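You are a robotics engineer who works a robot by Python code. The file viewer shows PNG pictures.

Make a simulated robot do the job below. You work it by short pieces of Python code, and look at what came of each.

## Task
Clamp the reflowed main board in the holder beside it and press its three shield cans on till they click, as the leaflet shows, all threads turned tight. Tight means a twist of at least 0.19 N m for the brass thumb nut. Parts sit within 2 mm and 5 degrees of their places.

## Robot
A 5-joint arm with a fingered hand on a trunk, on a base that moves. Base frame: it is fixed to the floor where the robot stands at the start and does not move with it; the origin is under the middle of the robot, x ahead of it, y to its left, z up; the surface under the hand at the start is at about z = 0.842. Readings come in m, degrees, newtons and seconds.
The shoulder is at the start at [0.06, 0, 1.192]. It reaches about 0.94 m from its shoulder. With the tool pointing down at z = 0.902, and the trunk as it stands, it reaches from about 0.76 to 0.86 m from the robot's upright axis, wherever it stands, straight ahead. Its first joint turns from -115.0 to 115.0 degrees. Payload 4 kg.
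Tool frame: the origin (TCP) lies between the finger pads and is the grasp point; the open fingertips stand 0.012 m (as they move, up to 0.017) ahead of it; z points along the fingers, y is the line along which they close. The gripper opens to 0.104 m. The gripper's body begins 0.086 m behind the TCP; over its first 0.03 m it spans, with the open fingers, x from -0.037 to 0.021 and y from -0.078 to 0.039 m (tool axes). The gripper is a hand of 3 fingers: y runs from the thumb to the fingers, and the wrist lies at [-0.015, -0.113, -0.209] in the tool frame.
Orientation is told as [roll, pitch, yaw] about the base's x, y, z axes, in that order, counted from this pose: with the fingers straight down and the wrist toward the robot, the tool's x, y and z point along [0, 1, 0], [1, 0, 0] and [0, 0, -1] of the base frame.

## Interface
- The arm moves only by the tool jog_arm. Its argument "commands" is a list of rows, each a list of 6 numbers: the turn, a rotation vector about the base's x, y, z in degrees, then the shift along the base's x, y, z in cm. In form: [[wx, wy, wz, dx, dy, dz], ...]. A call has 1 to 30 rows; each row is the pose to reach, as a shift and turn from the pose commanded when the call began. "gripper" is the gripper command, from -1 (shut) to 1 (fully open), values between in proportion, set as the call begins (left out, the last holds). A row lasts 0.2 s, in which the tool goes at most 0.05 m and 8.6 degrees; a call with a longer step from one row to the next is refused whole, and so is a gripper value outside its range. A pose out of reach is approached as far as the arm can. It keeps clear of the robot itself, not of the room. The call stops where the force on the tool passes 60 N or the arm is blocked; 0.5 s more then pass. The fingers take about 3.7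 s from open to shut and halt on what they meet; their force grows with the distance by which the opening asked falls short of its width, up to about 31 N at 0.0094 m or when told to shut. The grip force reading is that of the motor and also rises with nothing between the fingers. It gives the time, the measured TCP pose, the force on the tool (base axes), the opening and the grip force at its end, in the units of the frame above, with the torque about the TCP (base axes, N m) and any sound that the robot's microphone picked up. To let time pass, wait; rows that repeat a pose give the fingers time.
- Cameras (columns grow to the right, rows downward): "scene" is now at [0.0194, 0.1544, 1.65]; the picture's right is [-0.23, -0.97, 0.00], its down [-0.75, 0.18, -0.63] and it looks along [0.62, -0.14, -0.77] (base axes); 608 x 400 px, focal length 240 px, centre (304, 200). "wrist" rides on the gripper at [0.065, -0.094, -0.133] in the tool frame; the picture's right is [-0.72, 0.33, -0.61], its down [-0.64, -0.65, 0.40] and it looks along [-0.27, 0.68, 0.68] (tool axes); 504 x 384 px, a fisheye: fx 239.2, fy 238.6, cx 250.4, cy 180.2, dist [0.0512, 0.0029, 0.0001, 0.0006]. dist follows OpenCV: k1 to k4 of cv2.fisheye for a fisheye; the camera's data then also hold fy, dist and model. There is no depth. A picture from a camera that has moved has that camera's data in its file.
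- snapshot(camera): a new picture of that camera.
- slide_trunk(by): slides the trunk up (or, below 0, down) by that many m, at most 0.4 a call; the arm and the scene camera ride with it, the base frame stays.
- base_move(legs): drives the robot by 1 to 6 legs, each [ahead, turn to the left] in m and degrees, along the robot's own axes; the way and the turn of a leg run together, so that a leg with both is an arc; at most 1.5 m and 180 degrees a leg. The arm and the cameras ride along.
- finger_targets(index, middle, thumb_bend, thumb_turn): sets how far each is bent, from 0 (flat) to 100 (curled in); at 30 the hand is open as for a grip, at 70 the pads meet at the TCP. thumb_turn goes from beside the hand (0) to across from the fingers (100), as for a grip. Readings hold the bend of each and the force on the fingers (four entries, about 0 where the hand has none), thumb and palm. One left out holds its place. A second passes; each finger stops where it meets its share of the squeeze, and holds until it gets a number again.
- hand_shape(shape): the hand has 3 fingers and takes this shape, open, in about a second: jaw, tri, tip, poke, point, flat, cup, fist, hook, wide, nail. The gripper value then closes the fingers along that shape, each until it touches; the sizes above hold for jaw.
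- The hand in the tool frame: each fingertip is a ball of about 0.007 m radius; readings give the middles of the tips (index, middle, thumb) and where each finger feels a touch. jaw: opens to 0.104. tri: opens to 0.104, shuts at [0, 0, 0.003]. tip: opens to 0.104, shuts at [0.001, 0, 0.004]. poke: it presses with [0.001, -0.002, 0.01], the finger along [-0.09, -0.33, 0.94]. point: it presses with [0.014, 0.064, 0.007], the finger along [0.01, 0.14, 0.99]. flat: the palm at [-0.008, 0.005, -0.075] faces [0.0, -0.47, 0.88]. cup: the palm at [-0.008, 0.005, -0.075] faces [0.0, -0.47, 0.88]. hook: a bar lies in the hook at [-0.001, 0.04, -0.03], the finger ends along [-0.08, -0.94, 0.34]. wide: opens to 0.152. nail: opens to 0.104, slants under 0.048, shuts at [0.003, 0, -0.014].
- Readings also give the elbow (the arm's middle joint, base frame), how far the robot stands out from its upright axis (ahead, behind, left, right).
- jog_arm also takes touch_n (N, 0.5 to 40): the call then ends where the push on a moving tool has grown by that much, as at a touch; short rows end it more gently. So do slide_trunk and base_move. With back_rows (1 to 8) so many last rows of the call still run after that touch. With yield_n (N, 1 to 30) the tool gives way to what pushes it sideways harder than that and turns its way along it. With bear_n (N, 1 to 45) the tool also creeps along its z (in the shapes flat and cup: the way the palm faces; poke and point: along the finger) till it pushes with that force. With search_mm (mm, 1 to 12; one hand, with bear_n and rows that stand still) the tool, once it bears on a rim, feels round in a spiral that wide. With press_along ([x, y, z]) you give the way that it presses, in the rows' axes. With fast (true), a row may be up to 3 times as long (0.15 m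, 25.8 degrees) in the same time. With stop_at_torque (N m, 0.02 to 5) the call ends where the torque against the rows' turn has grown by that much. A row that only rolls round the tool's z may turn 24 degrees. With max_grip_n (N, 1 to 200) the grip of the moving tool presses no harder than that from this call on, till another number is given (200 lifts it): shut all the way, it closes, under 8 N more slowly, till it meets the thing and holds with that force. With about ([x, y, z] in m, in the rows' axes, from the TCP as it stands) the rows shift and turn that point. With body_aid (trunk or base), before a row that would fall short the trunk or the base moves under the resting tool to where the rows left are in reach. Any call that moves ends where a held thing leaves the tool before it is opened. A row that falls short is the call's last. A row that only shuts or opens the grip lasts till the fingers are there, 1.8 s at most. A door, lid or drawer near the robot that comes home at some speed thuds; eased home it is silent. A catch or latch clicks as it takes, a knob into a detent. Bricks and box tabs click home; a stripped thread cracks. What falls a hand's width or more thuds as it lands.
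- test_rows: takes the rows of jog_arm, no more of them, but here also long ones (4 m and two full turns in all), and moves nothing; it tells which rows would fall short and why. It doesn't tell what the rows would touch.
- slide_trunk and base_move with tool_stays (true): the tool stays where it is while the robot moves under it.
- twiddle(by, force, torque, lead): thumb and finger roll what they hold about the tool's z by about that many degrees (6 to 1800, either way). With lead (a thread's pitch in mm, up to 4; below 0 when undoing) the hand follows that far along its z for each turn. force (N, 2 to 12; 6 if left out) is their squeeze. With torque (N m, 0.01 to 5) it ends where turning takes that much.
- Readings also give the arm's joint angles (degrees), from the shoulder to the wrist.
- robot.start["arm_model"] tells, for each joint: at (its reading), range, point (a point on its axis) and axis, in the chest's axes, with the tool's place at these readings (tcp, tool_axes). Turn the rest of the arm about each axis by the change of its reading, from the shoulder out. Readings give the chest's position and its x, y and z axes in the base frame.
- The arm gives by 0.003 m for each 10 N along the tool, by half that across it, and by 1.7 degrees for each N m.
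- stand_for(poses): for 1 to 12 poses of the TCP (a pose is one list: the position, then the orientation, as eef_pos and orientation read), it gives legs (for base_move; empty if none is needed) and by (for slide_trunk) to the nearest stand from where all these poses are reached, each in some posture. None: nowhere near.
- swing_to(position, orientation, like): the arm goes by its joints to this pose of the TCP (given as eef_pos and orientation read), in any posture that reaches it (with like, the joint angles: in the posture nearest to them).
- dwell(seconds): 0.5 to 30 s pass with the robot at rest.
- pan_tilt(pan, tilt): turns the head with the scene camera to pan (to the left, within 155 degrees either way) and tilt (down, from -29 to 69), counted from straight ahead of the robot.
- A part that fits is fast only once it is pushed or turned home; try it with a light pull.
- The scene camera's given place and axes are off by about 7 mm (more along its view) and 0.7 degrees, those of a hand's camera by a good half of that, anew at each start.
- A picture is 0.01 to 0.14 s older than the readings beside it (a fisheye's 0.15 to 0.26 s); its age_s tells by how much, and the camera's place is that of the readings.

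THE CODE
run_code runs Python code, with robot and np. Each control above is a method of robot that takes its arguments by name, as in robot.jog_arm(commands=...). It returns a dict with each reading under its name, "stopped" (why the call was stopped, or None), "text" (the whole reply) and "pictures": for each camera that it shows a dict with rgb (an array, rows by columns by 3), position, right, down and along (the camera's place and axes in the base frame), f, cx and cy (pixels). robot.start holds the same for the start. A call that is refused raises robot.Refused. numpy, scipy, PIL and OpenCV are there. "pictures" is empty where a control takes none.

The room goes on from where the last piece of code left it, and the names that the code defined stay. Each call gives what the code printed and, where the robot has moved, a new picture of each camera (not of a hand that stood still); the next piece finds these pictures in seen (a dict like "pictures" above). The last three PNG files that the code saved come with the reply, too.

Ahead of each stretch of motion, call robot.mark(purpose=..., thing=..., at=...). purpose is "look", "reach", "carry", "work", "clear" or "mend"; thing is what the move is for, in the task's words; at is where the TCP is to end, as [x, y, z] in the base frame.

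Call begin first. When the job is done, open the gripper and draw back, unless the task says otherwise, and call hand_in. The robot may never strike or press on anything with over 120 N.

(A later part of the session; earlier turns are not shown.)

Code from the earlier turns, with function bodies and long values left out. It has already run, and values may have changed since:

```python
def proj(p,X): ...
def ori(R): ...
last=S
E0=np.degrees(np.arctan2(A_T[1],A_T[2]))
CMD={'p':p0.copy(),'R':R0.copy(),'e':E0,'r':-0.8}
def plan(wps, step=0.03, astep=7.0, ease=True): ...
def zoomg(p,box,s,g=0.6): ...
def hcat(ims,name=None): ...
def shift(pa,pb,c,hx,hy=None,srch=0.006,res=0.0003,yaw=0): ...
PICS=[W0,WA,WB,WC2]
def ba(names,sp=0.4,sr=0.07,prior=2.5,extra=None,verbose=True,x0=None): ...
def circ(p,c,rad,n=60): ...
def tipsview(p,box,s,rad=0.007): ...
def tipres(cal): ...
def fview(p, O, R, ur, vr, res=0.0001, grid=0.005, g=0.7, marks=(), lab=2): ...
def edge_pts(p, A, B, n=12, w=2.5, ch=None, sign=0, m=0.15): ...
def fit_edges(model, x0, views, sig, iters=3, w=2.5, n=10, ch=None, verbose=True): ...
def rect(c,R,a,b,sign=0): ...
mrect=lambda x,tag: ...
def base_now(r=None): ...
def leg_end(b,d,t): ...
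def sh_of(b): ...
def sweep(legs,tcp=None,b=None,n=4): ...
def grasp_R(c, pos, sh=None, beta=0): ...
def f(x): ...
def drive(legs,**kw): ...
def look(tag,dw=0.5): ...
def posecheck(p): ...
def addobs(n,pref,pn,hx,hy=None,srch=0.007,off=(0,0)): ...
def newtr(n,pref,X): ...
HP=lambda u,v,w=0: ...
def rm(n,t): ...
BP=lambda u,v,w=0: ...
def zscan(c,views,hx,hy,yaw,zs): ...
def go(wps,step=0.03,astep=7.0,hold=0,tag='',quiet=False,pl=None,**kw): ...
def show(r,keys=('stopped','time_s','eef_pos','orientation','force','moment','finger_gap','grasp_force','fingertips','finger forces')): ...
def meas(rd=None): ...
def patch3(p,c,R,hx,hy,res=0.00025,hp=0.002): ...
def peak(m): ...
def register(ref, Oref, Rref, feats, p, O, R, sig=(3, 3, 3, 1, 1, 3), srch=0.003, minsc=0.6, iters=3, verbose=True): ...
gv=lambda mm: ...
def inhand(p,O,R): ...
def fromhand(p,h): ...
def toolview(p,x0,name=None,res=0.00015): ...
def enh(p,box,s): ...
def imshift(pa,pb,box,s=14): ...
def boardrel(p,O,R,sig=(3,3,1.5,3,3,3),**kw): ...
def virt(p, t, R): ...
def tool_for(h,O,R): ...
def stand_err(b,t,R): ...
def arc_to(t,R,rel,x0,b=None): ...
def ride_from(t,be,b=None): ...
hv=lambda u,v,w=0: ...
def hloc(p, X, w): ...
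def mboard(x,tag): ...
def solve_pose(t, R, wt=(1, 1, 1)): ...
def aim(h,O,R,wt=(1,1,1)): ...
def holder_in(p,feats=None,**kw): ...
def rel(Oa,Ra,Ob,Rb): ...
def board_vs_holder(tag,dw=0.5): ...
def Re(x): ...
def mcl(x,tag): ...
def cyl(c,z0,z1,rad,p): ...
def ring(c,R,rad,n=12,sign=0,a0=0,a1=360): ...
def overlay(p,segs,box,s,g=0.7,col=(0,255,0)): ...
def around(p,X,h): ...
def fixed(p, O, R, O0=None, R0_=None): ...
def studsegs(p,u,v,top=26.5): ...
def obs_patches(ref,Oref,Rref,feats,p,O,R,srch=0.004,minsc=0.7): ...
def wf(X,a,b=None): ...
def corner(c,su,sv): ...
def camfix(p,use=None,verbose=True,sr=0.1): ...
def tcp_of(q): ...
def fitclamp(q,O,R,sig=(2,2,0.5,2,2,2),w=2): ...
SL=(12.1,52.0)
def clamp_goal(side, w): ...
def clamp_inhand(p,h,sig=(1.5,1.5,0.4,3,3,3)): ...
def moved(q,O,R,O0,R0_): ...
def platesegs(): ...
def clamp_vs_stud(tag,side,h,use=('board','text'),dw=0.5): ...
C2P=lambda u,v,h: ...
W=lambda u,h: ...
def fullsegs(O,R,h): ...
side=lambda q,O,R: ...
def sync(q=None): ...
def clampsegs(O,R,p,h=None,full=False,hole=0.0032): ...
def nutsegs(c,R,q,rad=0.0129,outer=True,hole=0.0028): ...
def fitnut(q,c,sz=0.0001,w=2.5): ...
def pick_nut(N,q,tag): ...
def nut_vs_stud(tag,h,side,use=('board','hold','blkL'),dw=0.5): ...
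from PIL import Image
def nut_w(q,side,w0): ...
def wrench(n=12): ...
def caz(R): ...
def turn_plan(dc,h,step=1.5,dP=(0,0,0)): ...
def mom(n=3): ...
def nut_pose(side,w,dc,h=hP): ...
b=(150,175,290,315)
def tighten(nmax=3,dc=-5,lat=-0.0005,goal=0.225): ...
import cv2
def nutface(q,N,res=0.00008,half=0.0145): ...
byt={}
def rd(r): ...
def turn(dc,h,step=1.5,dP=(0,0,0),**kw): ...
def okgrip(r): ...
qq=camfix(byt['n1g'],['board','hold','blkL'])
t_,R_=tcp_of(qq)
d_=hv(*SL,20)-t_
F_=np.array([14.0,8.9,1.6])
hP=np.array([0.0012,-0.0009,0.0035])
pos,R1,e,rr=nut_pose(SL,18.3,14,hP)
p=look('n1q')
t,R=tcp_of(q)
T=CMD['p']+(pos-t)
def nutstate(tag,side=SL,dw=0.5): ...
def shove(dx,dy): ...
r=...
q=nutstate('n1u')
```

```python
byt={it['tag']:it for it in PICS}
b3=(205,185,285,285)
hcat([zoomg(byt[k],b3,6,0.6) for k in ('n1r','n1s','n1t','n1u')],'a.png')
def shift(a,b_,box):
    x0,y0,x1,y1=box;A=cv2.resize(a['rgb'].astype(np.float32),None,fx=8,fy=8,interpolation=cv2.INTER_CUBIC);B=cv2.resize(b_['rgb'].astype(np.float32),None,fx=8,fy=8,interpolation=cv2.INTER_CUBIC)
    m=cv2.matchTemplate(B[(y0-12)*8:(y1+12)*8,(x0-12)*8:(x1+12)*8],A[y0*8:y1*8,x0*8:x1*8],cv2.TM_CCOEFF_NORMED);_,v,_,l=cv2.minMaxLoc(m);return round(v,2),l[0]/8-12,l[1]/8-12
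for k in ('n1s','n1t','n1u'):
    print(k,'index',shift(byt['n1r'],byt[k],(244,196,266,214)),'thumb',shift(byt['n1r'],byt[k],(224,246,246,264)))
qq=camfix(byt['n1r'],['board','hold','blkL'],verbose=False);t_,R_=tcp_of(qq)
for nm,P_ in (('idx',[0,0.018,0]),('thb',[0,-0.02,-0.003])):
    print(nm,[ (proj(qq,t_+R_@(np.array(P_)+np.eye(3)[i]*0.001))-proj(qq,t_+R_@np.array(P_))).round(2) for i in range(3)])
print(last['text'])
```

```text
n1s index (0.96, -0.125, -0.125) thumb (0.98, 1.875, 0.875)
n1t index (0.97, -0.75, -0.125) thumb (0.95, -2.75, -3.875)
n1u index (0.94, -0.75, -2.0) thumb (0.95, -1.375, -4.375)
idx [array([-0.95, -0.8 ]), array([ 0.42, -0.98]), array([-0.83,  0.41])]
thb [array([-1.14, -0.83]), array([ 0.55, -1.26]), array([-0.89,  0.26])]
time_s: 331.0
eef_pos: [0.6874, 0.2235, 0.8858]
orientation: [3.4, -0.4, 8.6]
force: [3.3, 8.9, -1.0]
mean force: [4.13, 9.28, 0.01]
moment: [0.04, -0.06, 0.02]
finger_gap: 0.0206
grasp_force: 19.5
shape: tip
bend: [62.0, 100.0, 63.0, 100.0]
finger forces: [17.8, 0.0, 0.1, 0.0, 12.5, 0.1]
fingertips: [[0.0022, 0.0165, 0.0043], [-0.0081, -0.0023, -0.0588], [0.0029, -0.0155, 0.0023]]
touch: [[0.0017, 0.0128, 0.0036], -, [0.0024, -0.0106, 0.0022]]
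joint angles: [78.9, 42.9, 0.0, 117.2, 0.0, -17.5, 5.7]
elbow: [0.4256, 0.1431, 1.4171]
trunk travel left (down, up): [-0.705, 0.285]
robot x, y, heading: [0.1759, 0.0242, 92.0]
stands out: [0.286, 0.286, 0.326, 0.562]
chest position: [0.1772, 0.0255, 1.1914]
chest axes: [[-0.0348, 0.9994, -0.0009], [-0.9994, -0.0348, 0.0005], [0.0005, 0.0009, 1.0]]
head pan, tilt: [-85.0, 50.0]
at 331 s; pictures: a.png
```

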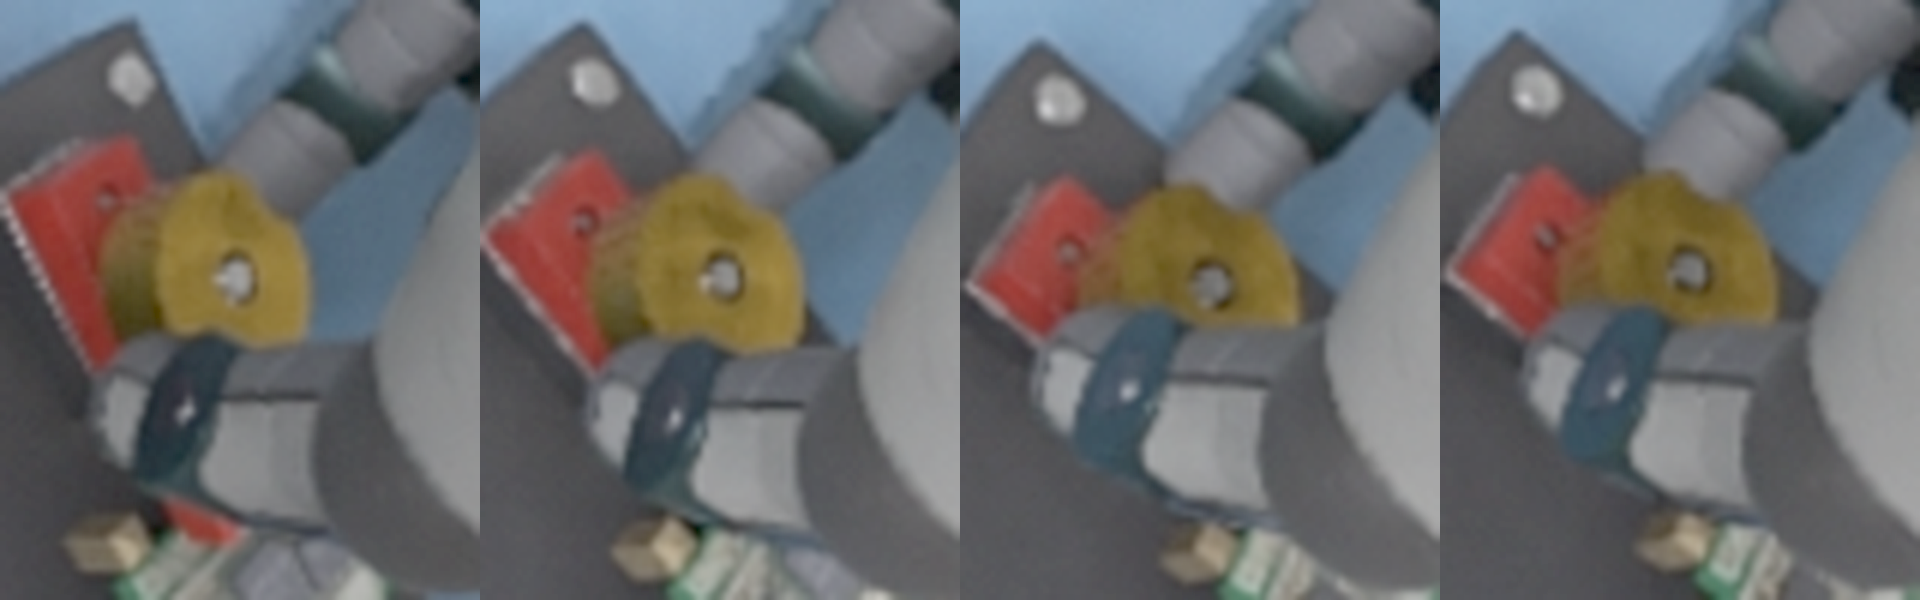

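```python
def regrip(side,dc=14,w=18.3,hx=0.002,tag='g',off=np.array([0.0002,-0.0008,-0.0015])):
    global hP
    hP=np.array([hx,-0.001,0.0035]);pos,R1,e,rr=nut_pose(side,w,dc,hP)
    r=go([(*(pos-off),e,rr)],0.003,astep=6,quiet=True)
    p=look(tag);q=camfix(p,['board','hold','blkL'],verbose=False);t,R=tcp_of(q);print('err mm',((pos-t)*1000).round(2),'off',((t-CMD['p'])*1000).round(1))
    return CMD['p']+0.7*(pos-t)
T=CMD['p']+CMD['R'][:,0]*0.0027+CMD['R'][:,1]*0.0036;T[2]=CMD['p'][2]
r=go([tuple(T)],0.002,hold=1,gripper=gv(30),quiet=True);rd(r)
T=regrip(SL,tag='n1v')
r=go([tuple(T)],hold=4,gripper=gv(14.2),quiet=True);rd(r)
r=turn(-19,hP,step=2.4)
q=nutstate('n1w')
```

```text
c 8.5 M [-0.02, -0.02, 0.04] Ftool [0.3 0.3 0. ] gap 0.0279 g 0.1 ff [0.1, 0.0] idx [ 0.9 21.   4.1] thb [  1.  -22.7   2.5]  
err mm [ 0.77  0.64 -0.09] off [-0.6 -1.4 -1.4]
c 27.6 M [0.02, -0.02, 0.05] Ftool [-0.3  0.2 -0.2] gap 0.0192 g 17.8 ff [15.7, 15.9] idx [-0.5 16.   3.2] thb [  0.8 -17.3   3.2]  
c 8.6 M [-0.01, -0.01, 0.15] Ftool [-5.3  0.2 -0.6] gap 0.0186 g 14.8 ff [11.9, 13.2] idx [-0.5 16.   3.2] thb [ -0.7 -17.6   3.2]  
c 8.6 M [-0.01, -0.05, 0.11] Ftool [-4.4  1.1 -0.1] gap 0.0186 g 15.0 ff [12.6, 12.8] idx [-0.5 16.   3.2] thb [  1.5 -17.7   3.6]  
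    nut(mid) in tool [ 4.2 -0.8  3.9] Mnut 0.111 touch [[0.0006, 0.0122, 0.0045], None, [0.002, -0.0116, 0.0022]]
at 340 s; pictures: scene, wrist
```

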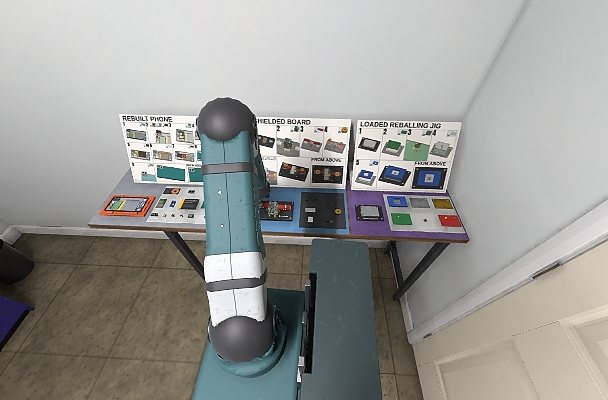

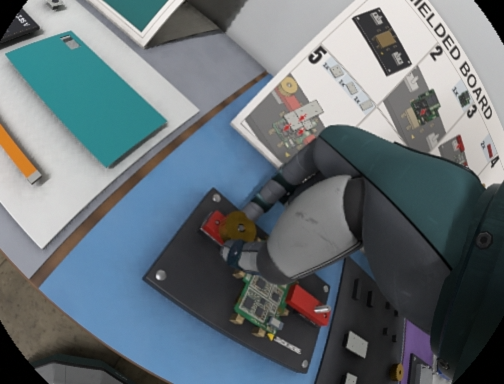

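```python
def fx(r): return float(CMD['R'][:,0]@np.array(r['force']))
def tighten(steps=(-4,-4,-4,-3,-3,-3,-3),goal=0.245):
    for dc in steps:
        if not okgrip(last): print('grip off');break
        if last['moment'][2]>=goal: break
        d=np.clip(0.7*(fx(last)+1.5)/3300,-0.001,0.001)
        r=turn(dc,hP,step=2,dP=tuple(np.r_[CMD['R'][:2,0]*d,0]))
T=CMD['p']-np.r_[CMD['R'][:2,0],0]*0.0012
r=go([tuple(T)],0.002,hold=2,gripper=gv(30),quiet=True);rd(r)
T=regrip(SL,dc=12,hx=0.001,tag='n1x',off=np.array([-0.0005,-0.0012,-0.0016]))
r=go([tuple(T)],hold=5,gripper=gv(10.5),quiet=True);rd(r);print(r['force'])
tighten()
q=nutstate('n1y')
```

```text
c 8.5 M [-0.01, -0.03, 0.01] Ftool [-0.1  0.1  0.3] gap 0.0287 g 0.0 ff [0.0, 0.0] idx [ 0.4 22.5  3.9] thb [ -0.2 -21.9   3.3]  
err mm [-0.68  1.4  -1.12] off [ 0.2 -2.6 -0.5]
c 25.7 M [0.0, 0.01, 0.06] Ftool [-0.6  0.1 -0.3] gap 0.0166 g 21.7 ff [22.8, 23.7] idx [ 0.6 15.7  4.1] thb [ -0.4 -17.4   3. ]  
[-0.7, -0.6, 0.0]
c 21.7 M [0.03, -0.02, 0.07] Ftool [-2.3 -0.7 -0.4] gap 0.0172 g 22.2 ff [19.9, 20.8] idx [ 0.6 15.7  4.1] thb [ -0.6 -16.7   2.6]  
c 17.7 M [-0.01, -0.04, 0.1] Ftool [-1.4  0.5 -0. ] gap 0.0173 g 22.2 ff [21.4, 21.0] idx [ 0.6 15.7  4.1] thb [ -2.2 -17.    2.8]  
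c 13.7 M [0.03, -0.03, 0.22] Ftool [1.2 0.4 0.7] gap 0.0173 g 22.4 ff [22.8, 22.1] idx [ 0.6 15.7  4.1] thb [ -3.1 -17.3   1.6]  
c 10.7 M [0.0, -0.05, 0.1] Ftool [ 5.8  2.  -0.1] gap 0.0177 g 22.6 ff [19.6, 15.9] idx [-0.6 15.2  4.2] thb [  5.7 -14.5   1.4]  
grip off
c 10.7 M [0.03, -0.06, -0.03] Ftool [10.8  8.7  0.5] gap 0.0131 g 17.8 ff [17.7, 14.0] idx [ 1.2 10.6  2.6] thb [12.7  0.5 -2.1]  
    nut(mid) in tool [-2.8 -4.5  1.9] Mnut -0.005 touch [[-0.0008, 0.0059, 0.0024], None, [0.0079, -0.0037, 0.0015]]
at 349 s; pictures: scene, wrist
```

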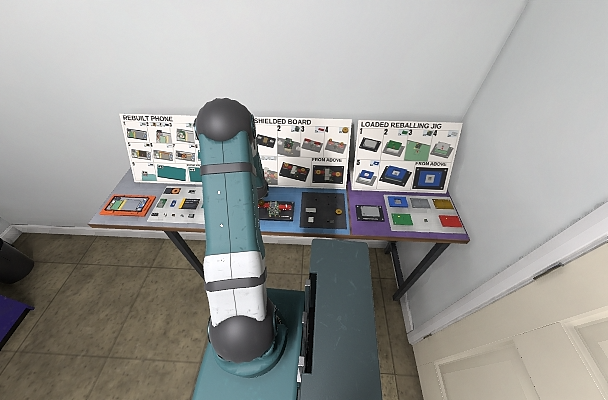

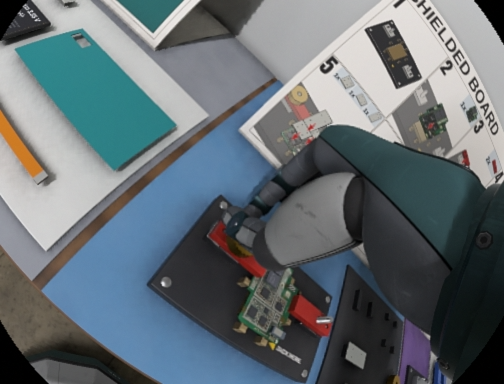

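```python
def free_thumb():
    P0=CMD['p'].copy();ex=np.r_[CMD['R'][:2,0],0]
    robot.mark(purpose='mend',thing='brass thumb nut',at=[float(x) for x in P0+[0,0,0.010]])
    r=go([tuple(P0+ex*0.003),tuple(P0+ex*0.006+[0,0,0.002]),tuple(P0+ex*0.006+[0,0,0.006]),tuple(P0+ex*0.002+[0,0,0.010])],0.004,hold=1,gripper=gv(33),quiet=True);rd(r);return r
r=free_thumb()
if r['finger_gap']>0.028:
    T=regrip(SL,dc=12,hx=0.0012,tag='n1z',off=np.array([0.0,-0.0008,-0.0020]));rd(last)
```

```text
c 10.9 M [-0.01, -0.02, -0.03] Ftool [-1.5 -0.3 -0.7] gap 0.034 g 0.0 ff [0.1, 0.1] idx [-0.1 24.2  4. ] thb [ -0.9 -25.2   2.8]  
err mm [ 0.28  1.12 -1.07] off [-0.3 -1.9 -0.9]
c 25.6 M [-0.02, -0.02, 0.0] Ftool [-0.1  0.5  0.1] gap 0.034 g 0.1 ff [0.0, 0.0] idx [-0.1 24.2  4. ] thb [ -0.9 -25.2   2.8]
at 353 s; pictures: scene, wrist
```

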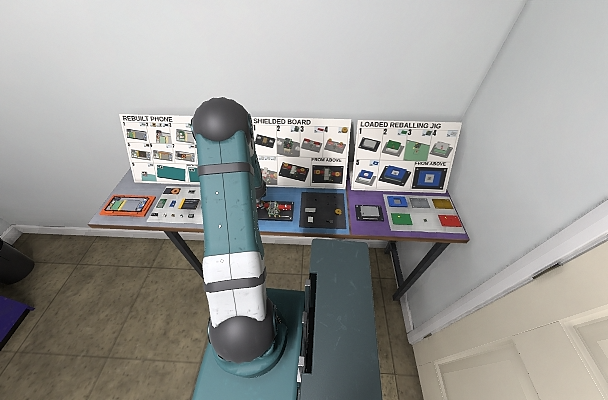

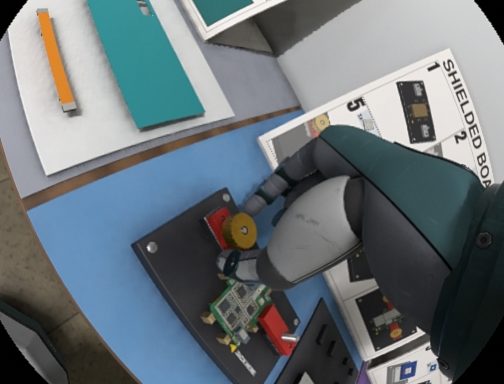

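```python
robot.mark(purpose='work',thing='brass thumb nut',at=[float(x) for x in T])
ey=np.r_[CMD['R'][:2,1],0]
pl=plan([tuple(T)]);pl=pl*5
CMD_=dict(CMD);CMD['p']=T.copy();pl+=plan([tuple(T-ey*0.008)],0.002);CMD.update(CMD_)
r=go(None,pl=pl,gripper=gv(12.2),quiet=True);rd(r)
q=nutstate('m1a')
```

```text
c 25.6 M [0.1, -0.04, 0.15] Ftool [ 2.7  7.4 -0.7] gap 0.0209 g 25.0 ff [23.5, 14.7] idx [ 1.8 18.2  3.4] thb [  0.4 -13.2   2. ]  
c 25.6 M [0.08, -0.04, 0.18] Ftool [ 5.   8.4 -0.7] gap 0.0201 g 29.2 ff [31.3, 19.5] idx [ 1.8 18.2  3.4] thb [  1.  -12.1   2.3]  
    nut(mid) in tool [-1.2  3.   4.4] Mnut 0.150 touch [[0.0014, 0.015, 0.0037], None, [-0.0002, -0.0086, 0.0018]]
at 355 s; pictures: scene, wrist
```

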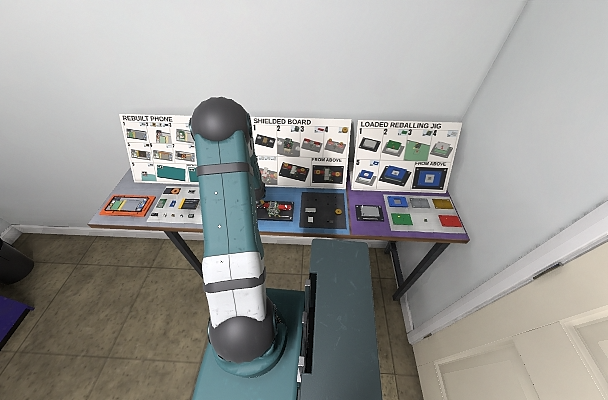

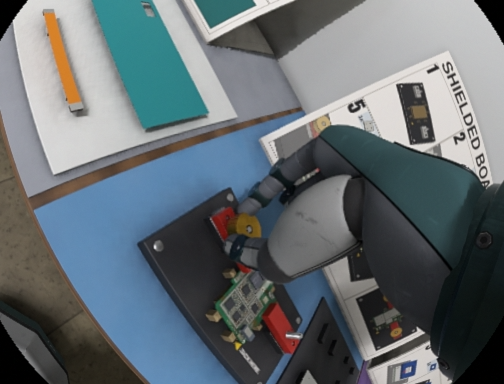

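```python
hP=np.array([-0.0012,0.003,0.0040])
def mnut(r): return r['moment'][2]-np.cross(CMD['R']@hP,r['force'])[2]
for i in range(3):
    r=turn(-2,hP,step=1,dP=tuple(np.r_[CMD['R'][:2,0]*-0.0018,0]));print('   Mnut %.3f'%mnut(r))
    if mnut(r)>0.25 or r['fingertips'][2][0]>0.005: break
q=nutstate('m1b')
```

```text
c 23.6 M [0.12, -0.05, 0.04] Ftool [ 8.1 15.5 -2.6] gap 0.0181 g 18.8 ff [20.6, 10.5] idx [ 5.4 15.   4. ] thb [ 7.1  8.4 -7.1]  
   Mnut -0.012
c 23.6 M [0.14, -0.04, 0.12] Ftool [10.5 15.1 -4.1] gap 0.0148 g 14.9 ff [21.5, 11.5] idx [ 3.3 15.   4.5] thb [ 5.1  8.2 -6.1]  
    nut(mid) in tool [ 1.2 -0.1  6.8] Mnut 0.125 touch [[0.0015, 0.0121, 0.0033], None, [0.005, 0.01, 0.0015]]
at 357 s; pictures: scene, wrist
```

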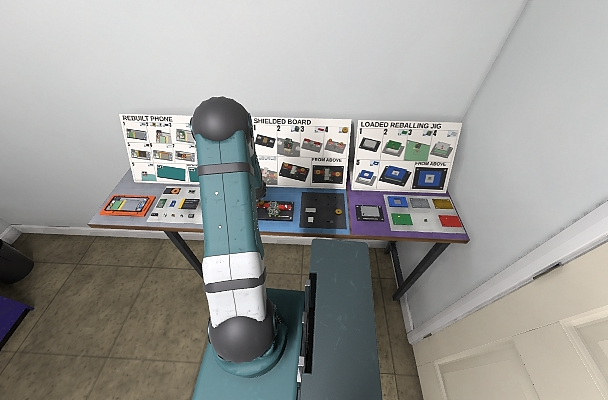

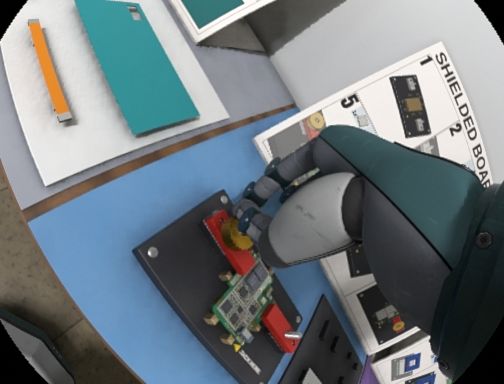

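```python
P0=CMD['p'].copy();ex=np.r_[CMD['R'][:2,0],0];ey=np.r_[CMD['R'][:2,1],0]
robot.mark(purpose='mend',thing='brass thumb nut',at=[float(x) for x in P0+[0,0,0.009]])
r=go([tuple(P0+ex*0.002+ey*0.003+[0,0,0.002]),(*(P0+ex*0.002+ey*0.004+[0,0,0.009]),E0,0)],0.004,hold=2,gripper=gv(42),quiet=True);rd(r)
p=look('m1c');q=camfix(p,['board','hold','blkL']);t,R=tcp_of(q);rd(last);print(nut_w(q,SL,23.3))
hcat([zoomg(byt['n1r'],b,5,0.6),zoomg(PICS[-2],b,5,0.6),zoomg(p,b,5,0.6)],'a.png')
```

```text
c 13.4 M [-0.01, 0.04, 0.0] Ftool [0.2 0.1 0.3] gap 0.0433 g 0.0 ff [0.1, 0.0] idx [ 0.8 28.1  3.9] thb [ -0.8 -29.1   3.3]  
m1c n 10 rms 0.36 [-0.05  0.02 -0.06  0.08  1.19 -1.59]
c 13.4 M [0.0, 0.03, 0.0] Ftool [ 0.1  0.3 -0.2] gap 0.0429 g 0.0 ff [0.1, 0.1] idx [ 0.8 28.1  3.9] thb [ -0.8 -29.1   3.3]  
n 62 rms px 0.26 x [0.0121, 0.0519, 0.0232, 0.0127, 0.0033] sd [0.0, 0.0, 0.0001, 0.0, 0.0001]
23.229528479527993
at 359 s; pictures: scene, wrist
```

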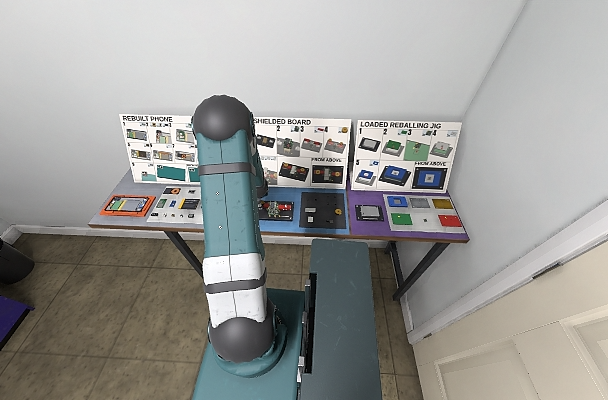

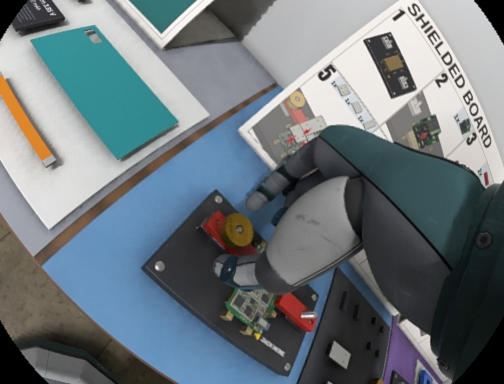

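```python
hP=np.array([0.0023,0.0105,0.0039]);pos,R1,e,rr=nut_pose(SL,18.3,0,hP);T=CMD['p']+(pos-t)
ex=np.r_[R1[:2,0],0];ey=np.r_[R1[:2,1],0]
robot.mark(purpose='work',thing='brass thumb nut',at=[float(x) for x in pos-ey*0.010])
T0=T.copy()
r=go([tuple(T+ey*0.002),tuple(T-ey*0.009-ex*0.001)],0.003,quiet=True);rd(r)
q=nutstate('m1d')
```

```text
c 13.3 M [0.03, -0.04, 0.0] Ftool [0.3 6.6 0.7] gap 0.0493 g 0.1 ff [6.1, 0.0] idx [-1.7 33.9  4.9] thb [ -0.8 -29.1   3.3]  
c 13.3 M [0.02, 0.0, 0.02] Ftool [0.5 9.  0. ] gap 0.0476 g 0.1 ff [9.3, 0.0] idx [ 0.1 33.3  3.7] thb [ -0.8 -29.1   3.3]  
    nut(mid) in tool [ 4.1 16.   4.3] Mnut 0.049 touch [[0.0017, 0.0295, 0.0032], None, None]
at 362 s; pictures: scene, wrist
```

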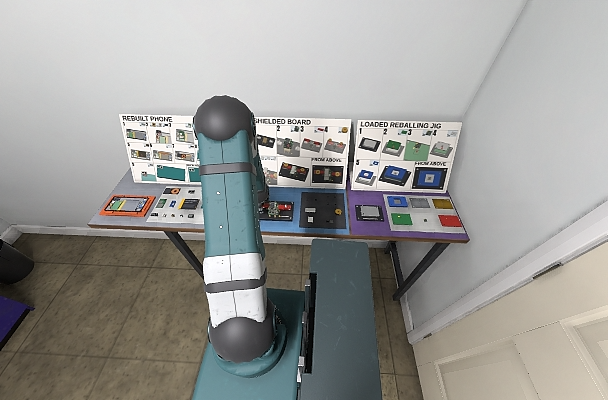

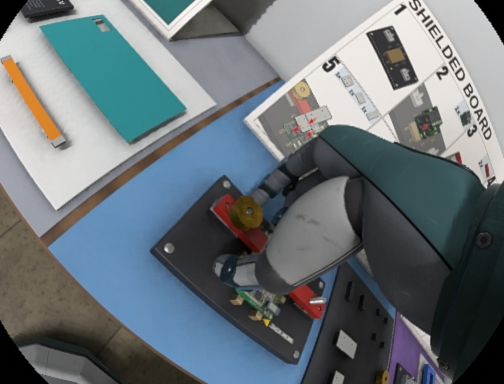

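```python
r=go([tuple(CMD['p']-ey*0.009-ex*0.002)],0.003,quiet=True);rd(r)
q=nutstate('m1e');hcat([zoomg(PICS[-2],b,5,0.6),zoomg(PICS[-1],b,5,0.6)],'a.png')
```

```text
c 13.2 M [0.03, -0.04, -0.04] Ftool [-1.6 20.6  0.6] gap 0.0489 g 0.0 ff [19.3, 0.0] idx [ 0.  33.5  4.1] thb [ -0.8 -29.1   3.3]  
c 13.2 M [0.02, -0.04, -0.09] Ftool [-1.9 21.6  1.2] gap 0.0479 g 0.0 ff [21.8, 0.1] idx [ 0.5 33.   4.1] thb [ -0.8 -29.1   3.3]  
    nut(mid) in tool [ 7.1 18.5  5.3] Mnut 0.096 touch [[0.0014, 0.0308, 0.0037], None, None]
at 363 s; pictures: scene, wrist, a.png
```

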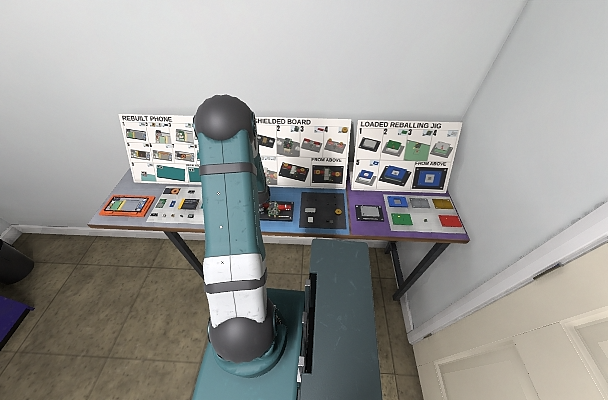

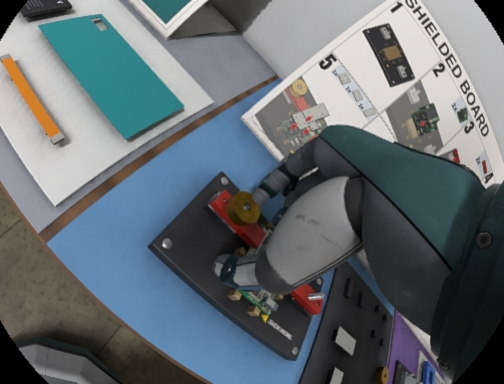

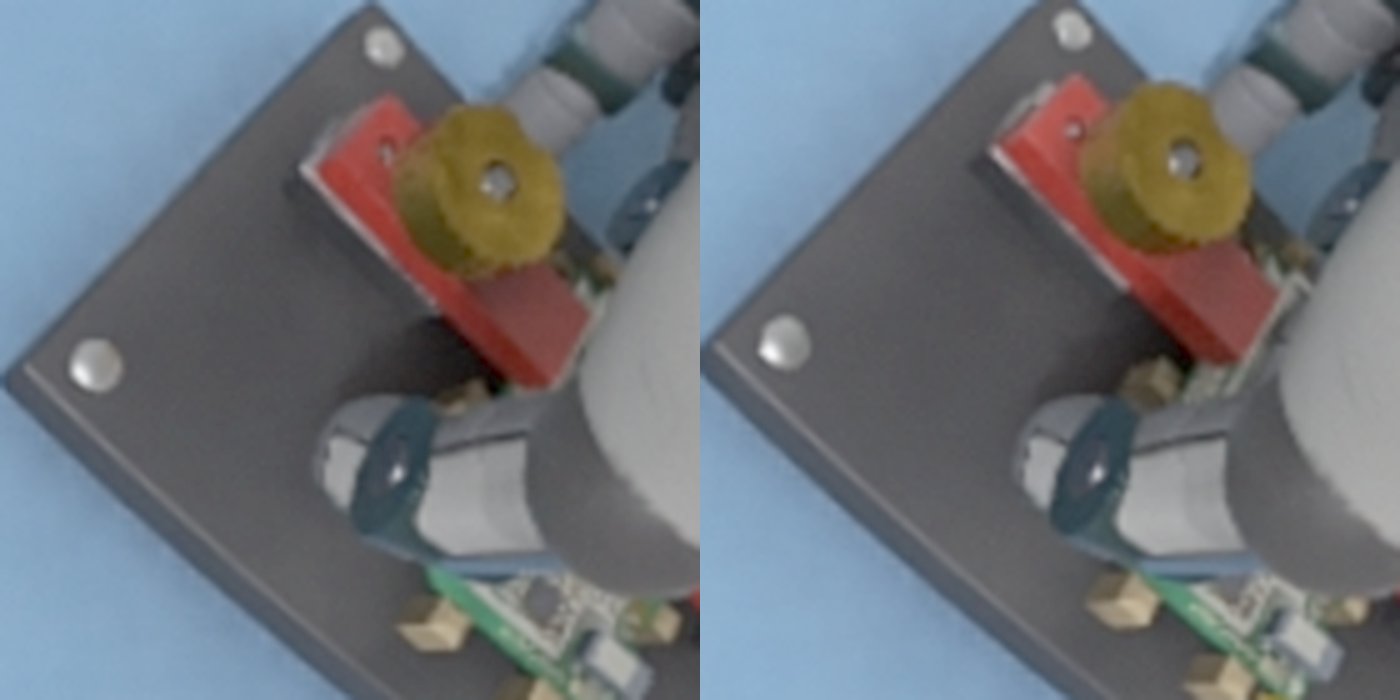

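```python
tn=-(ex*np.cos(np.radians(27))+ey*np.sin(np.radians(27)))
r=go([tuple(CMD['p']+tn*0.002)],0.001,quiet=True);rd(r)
q=nutstate('m1f')
```

```text
c 12.8 M [0.02, -0.03, -0.11] Ftool [-1.3 26.2  2.1] gap 0.0472 g 0.0 ff [24.4, 0.1] idx [ 0.3 31.5  4.3] thb [ -0.8 -29.1   3.3]  
c 12.8 M [-0.03, -0.04, -0.12] Ftool [-2.  25.4  2.2] gap 0.0471 g 0.0 ff [24.4, 0.1] idx [ 0.5 31.7  4.1] thb [ -0.8 -29.1   3.3]  
    nut(mid) in tool [ 9.2 17.8  5.7] Mnut 0.146 touch [[0.0015, 0.0286, 0.004], None, None]
at 365 s; pictures: scene, wrist
```

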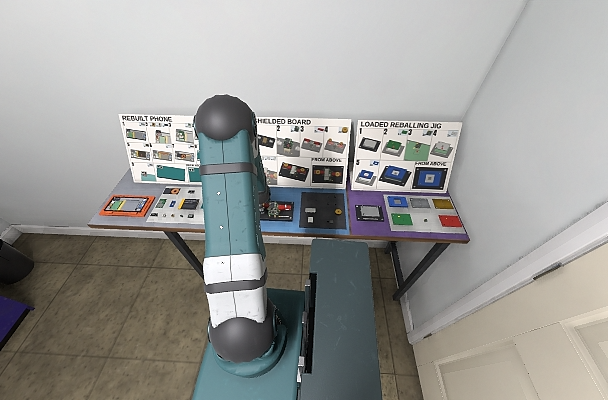

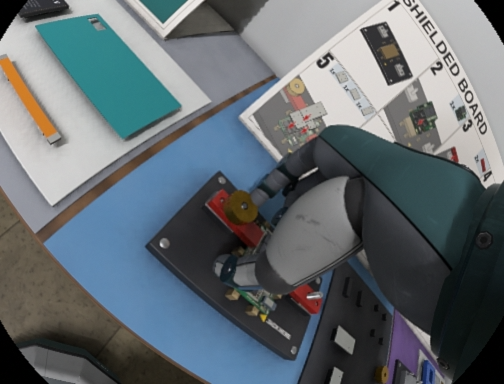

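```python
r=go([tuple(CMD['p']-ey*0.004)],0.002,quiet=True);rd(r)
q=nutstate('m1g')
```

```text
c 13.0 M [-0.04, 0.0, 0.04] Ftool [-0.6  0.2 -0.5] gap 0.0331 g 0.1 ff [0.0, 0.0] idx [ 2.3  1.9 -2.8] thb [ -0.8 -29.1   3.3]  
c 13.0 M [0.04, -0.12, 0.07] Ftool [ 0.3 -8.7 -2.4] gap 0.0352 g 0.1 ff [11.9, 0.0] idx [ 1.3 18.   2.6] thb [ -0.8 -29.1   3.3]  
    nut(mid) in tool [ 7.7 37.3  4.6] Mnut -0.006 touch [[0.0031, 0.0274, 0.0], None, None]
at 366 s; pictures: scene, wrist
```

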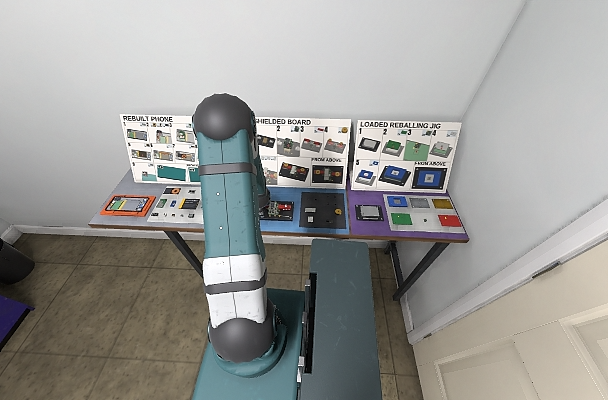

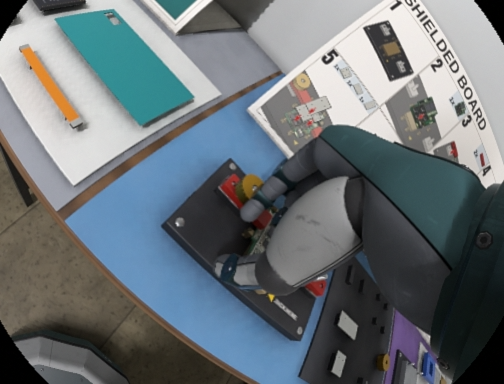

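```python
P0=CMD['p'].copy()
robot.mark(purpose='mend',thing='brass thumb nut',at=[float(x) for x in P0+ey*0.02+[0,0,0.016]])
r=go([tuple(P0-ey*0.008+[0,0,0.003]),tuple(P0-ey*0.008+[0,0,0.014]),tuple(P0+ey*0.005+[0,0,0.017]),tuple(P0+ey*0.028+[0,0,0.016])],0.008,quiet=True);rd(r)
p=look('m1h');q=camfix(p,['board','hold','blkL']);t,R=tcp_of(q);rd(last);print(nut_w(q,SL,23.3))
byt={it['tag']:it for it in PICS}
from scipy.ndimage import map_coordinates,gaussian_filter1d
def knurl(tg,side=SL,w=23.3):
    qq=camfix(byt[tg],['board','hold','blkL'],verbose=False)
    import io,contextlib
    with contextlib.redirect_stdout(io.StringIO()): Nn=fitnut(qq,hv(*side,w))
    a=np.radians(np.arange(0,360,0.5));g=np.log(qq['rgb'].astype(float)[...,:2].mean(2)+5)
    rows=[]
    for rr_,dz in [(0.0116,0),(0.0121,0),(0.0125,0),(0.0125,0.001),(0.0125,0.002),(0.0125,0.003),(0.0125,0.004),(0.0125,0.005),(0.0125,0.006),(0.0125,0.007),(0.0125,0.008)]:
        P=Nn+np.stack([rr_*np.cos(a),rr_*np.sin(a),-dz+0*a],1);uv=proj(qq,P)-0.5
        v=map_coordinates(g,[uv[:,1],uv[:,0]],order=3);rows.append(v-gaussian_filter1d(v,10,mode='wrap'))
    return np.array(rows)
tags=['n1d','n1h','n1i','n1l','n1m','n1n','n1p','n1q','n1v','n1x','n1z','m1c','m1d','m1e','m1f','m1h']
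KN={tg:knurl(tg) for tg in tags}
im=np.vstack([np.vstack([np.repeat(KN[tg],4,0),np.full((6,720),-1)]) for tg in tags])
Image.fromarray(np.clip(im*900+128,0,255).astype(np.uint8)).resize((1440,im.shape[0])).save('a.png')
```

```text
c 12.8 M [-0.01, -0.01, 0.02] Ftool [ 0.7  0.6 -0.5] gap 0.0436 g 0.0 ff [0.0, 0.0] idx [-0.2 28.1  4.6] thb [ -0.8 -29.1   3.3]  
m1h n 12 rms 0.27 [-0.09 -0.   -0.15  1.33  0.88 -1.66]
c 12.8 M [-0.03, 0.04, -0.01] Ftool [ 0.1 -0.1 -0. ] gap 0.0436 g 0.2 ff [0.1, 0.0] idx [-0.2 28.1  4.6] thb [ -0.8 -29.1   3.3]  
n 60 rms px 0.28 x [0.0121, 0.0519, 0.0234, 0.0126, 0.0033] sd [0.0, 0.0, 0.0001, 0.0, 0.0001]
23.407412087047486
at 369 s; pictures: scene, wrist, a.png
```

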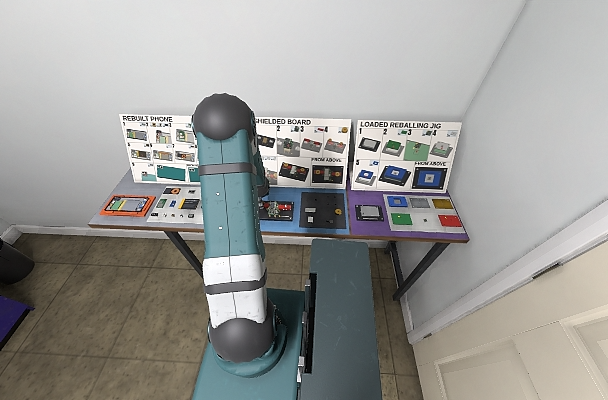

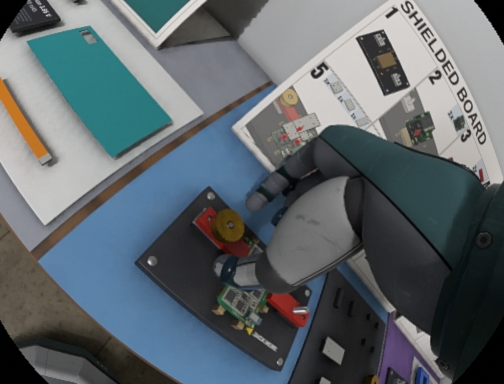

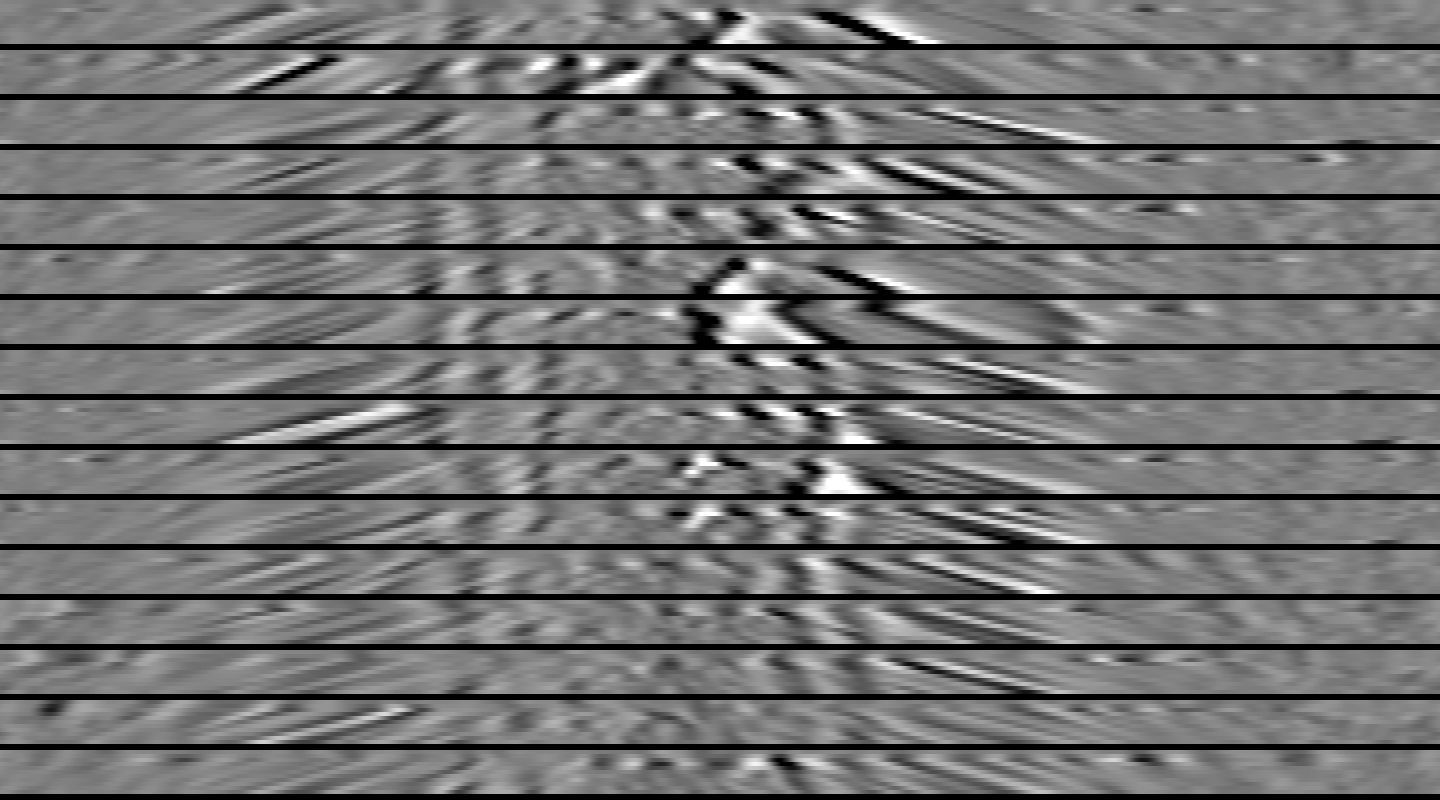

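```python
a=np.radians(np.arange(0,360,0.5));ad=np.degrees(a)
def four(K,n,lo=105,hi=215,rows=(1,2,3)):
    m=(ad>lo)&(ad<hi);v=np.tanh(K[list(rows)].mean(0)/0.05)*0.05;w_=np.hanning(m.sum())**0.5
    return (v[m]*w_*np.exp(-1j*n*a[m])).sum()/w_.sum()
print([(n,round(1000*np.sqrt(np.mean([abs(four(KN[tg],n))**2 for tg in tags])),1)) for n in range(16,66,2)])
for n in (24,28,30,32,36):
    print(n,[(tg,round(1000*abs(four(KN[tg],n))),round(-np.degrees(np.angle(four(KN[tg],n)))/n%(360/n),1)) for tg in tags])
ims=[]
for tg in ['n1h','n1i','n1l','n1m','n1n','n1p','n1q','n1v','n1x','n1z','m1c','m1h']:
    qq=camfix(byt[tg],['board','hold','blkL'],verbose=False);im,rad=nutface(qq,hv(*SL,23.3),0.0001,0.016);ims.append(np.clip(im*1.5,0,255).astype(np.uint8))
Image.fromarray(np.vstack([np.hstack(ims[:4]),np.hstack(ims[4:8]),np.hstack(ims[8:])])).save('a.png')
```

```text
[(16, np.float64(5.0)), (18, np.float64(4.1)), (20, np.float64(7.7)), (22, np.float64(13.6)), (24, np.float64(14.1)), (26, np.float64(9.9)), (28, np.float64(6.9)), (30, np.float64(4.8)), (32, np.float64(3.3)), (34, np.float64(2.6)), (36, np.float64(2.5)), (38, np.float64(2.4)), (40, np.float64(2.0)), (42, np.float64(1.7)), (44, np.float64(1.5)), (46, np.float64(1.2)), (48, np.float64(1.0)), (50, np.float64(1.0)), (52, np.float64(0.9)), (54, np.float64(0.7)), (56, np.float64(0.8)), (58, np.float64(0.9)), (60, np.float64(0.9)), (62, np.float64(0.9)), (64, np.float64(0.8))]
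24 [('n1d', 10, np.float64(9.4)), ('n1h', 19, np.float64(13.6)), ('n1i', 19, np.float64(13.1)), ('n1l', 18, np.float64(13.6)), ('n1m', 16, np.float64(13.0)), ('n1n', 9, np.float64(12.3)), ('n1p', 11, np.float64(14.5)), ('n1q', 15, np.float64(12.6)), ('n1v', 15, np.float64(13.4)), ('n1x', 14, np.float64(10.9)), ('n1z', 19, np.float64(11.4)), ('m1c', 13, np.float64(8.0)), ('m1d', 8, np.float64(8.8)), ('m1e', 5, np.float64(8.2)), ('m1f', 7, np.float64(5.0)), ('m1h', 14, np.float64(7.3))]
28 [('n1d', 9, np.float64(5.9)), ('n1h', 11, np.float64(7.9)), ('n1i', 2, np.float64(10.1)), ('n1l', 5, np.float64(12.3)), ('n1m', 6, np.float64(10.9)), ('n1n', 8, np.float64(8.8)), ('n1p', 4, np.float64(9.5)), ('n1q', 6, np.float64(12.2)), ('n1v', 6, np.float64(1.4)), ('n1x', 8, np.float64(8.7)), ('n1z', 6, np.float64(9.7)), ('m1c', 3, np.float64(5.0)), ('m1d', 11, np.float64(7.3)), ('m1e', 7, np.float64(7.2)), ('m1f', 2, np.float64(4.6)), ('m1h', 6, np.float64(4.7))]
30 [('n1d', 5, np.float64(5.1)), ('n1h', 7, np.float64(5.8)), ('n1i', 1, np.float64(8.2)), ('n1l', 5, np.float64(11.7)), ('n1m', 2, np.float64(7.1)), ('n1n', 6, np.float64(7.9)), ('n1p', 2, np.float64(9.2)), ('n1q', 6, np.float64(10.9)), ('n1v', 6, np.float64(1.0)), ('n1x', 6, np.float64(6.8)), ('n1z', 4, np.float64(8.8)), ('m1c', 2, np.float64(0.9)), ('m1d', 7, np.float64(6.3)), ('m1e', 5, np.float64(6.7)), ('m1f', 1, np.float64(4.2)), ('m1h', 5, np.float64(1.4))]
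32 [('n1d', 3, np.float64(5.4)), ('n1h', 4, np.float64(3.8)), ('n1i', 4, np.float64(6.1)), ('n1l', 3, np.float64(9.8)), ('n1m', 4, np.float64(4.1)), ('n1n', 3, np.float64(6.7)), ('n1p', 2, np.float64(10.9)), ('n1q', 4, np.float64(8.7)), ('n1v', 2, np.float64(0.6)), ('n1x', 4, np.float64(5.4)), ('n1z', 1, np.float64(5.9)), ('m1c', 2, np.float64(10.3)), ('m1d', 3, np.float64(5.4)), ('m1e', 3, np.float64(5.9)), ('m1f', 1, np.float64(0.7)), ('m1h', 7, np.float64(10.7))]
36 [('n1d', 1, np.float64(4.8)), ('n1h', 4, np.float64(5.5)), ('n1i', 2, np.float64(5.1)), ('n1l', 2, np.float64(2.8)), ('n1m', 2, np.float64(3.7)), ('n1n', 2, np.float64(0.8)), ('n1p', 5, np.float64(8.1)), ('n1q', 2, np.float64(4.7)), ('n1v', 1, np.float64(4.7)), ('n1x', 3, np.float64(6.6)), ('n1z', 1, np.float64(2.1)), ('m1c', 3, np.float64(4.4)), ('m1d', 2, np.float64(1.5)), ('m1e', 2, np.float64(1.1)), ('m1f', 3, np.float64(7.8)), ('m1h', 2, np.float64(8.5))]
at 369 s; pictures: a.png
```

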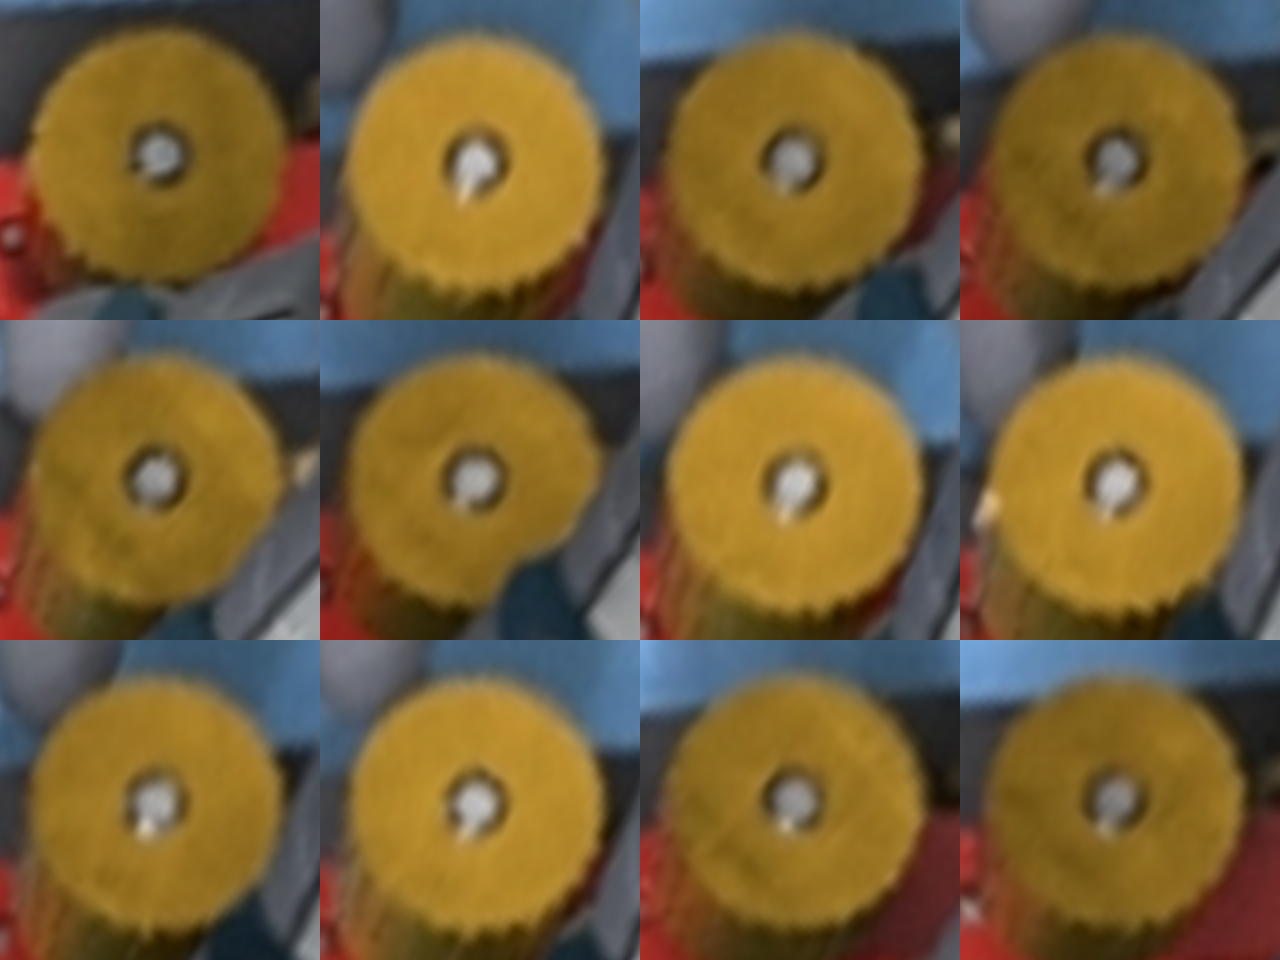

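```python
N2=np.array([0.700,-0.0985,0.8617])
robot.mark(purpose='reach',thing='second brass thumb nut',at=[0.700,-0.0985,0.862])
r=go([(0.692,0.205,0.925,E0,0)],0.015,gripper=gv(38),quiet=True);print(r['stopped'])
r=drive([[0,-7]])
print(last['robot x, y, heading'],last['joint angles'])
```

```text
None
stopped None | time_s 371.2 | eef_pos [0.7084, 0.1393, 0.9256] | orientation [-0.1, 0.0, 4.5] | force [-0.2, -0.3, 0.6] | moment [0.02, -0.03, -0.01] | finger_gap 0.0365 | grasp_force 0.0 | fingertips [[0.0001, 0.0264, 0.0045], [-0.0096, -0.0043, -0.0469], [0.0005, -0.0278, 0.0029]] | finger forces [0.1, 0.0, 0.0, 0.1, 0.1, 0.1]
  base [1.77400e-01 2.45000e-02 8.48362e+01] planned [1.77400e-01 2.45000e-02 8.49943e+01] [0.1753, 0.021, 85.0] [0.1774, 0.0245, 1.1918] cmd [0.7105 0.1395 0.925 ] [0.   0.   4.34]
[0.1753, 0.021, 85.0] [80.5, 36.9, 0.0, 118.4, 0.0, -12.3, -0.2]
at 371 s; pictures: scene, wrist
```

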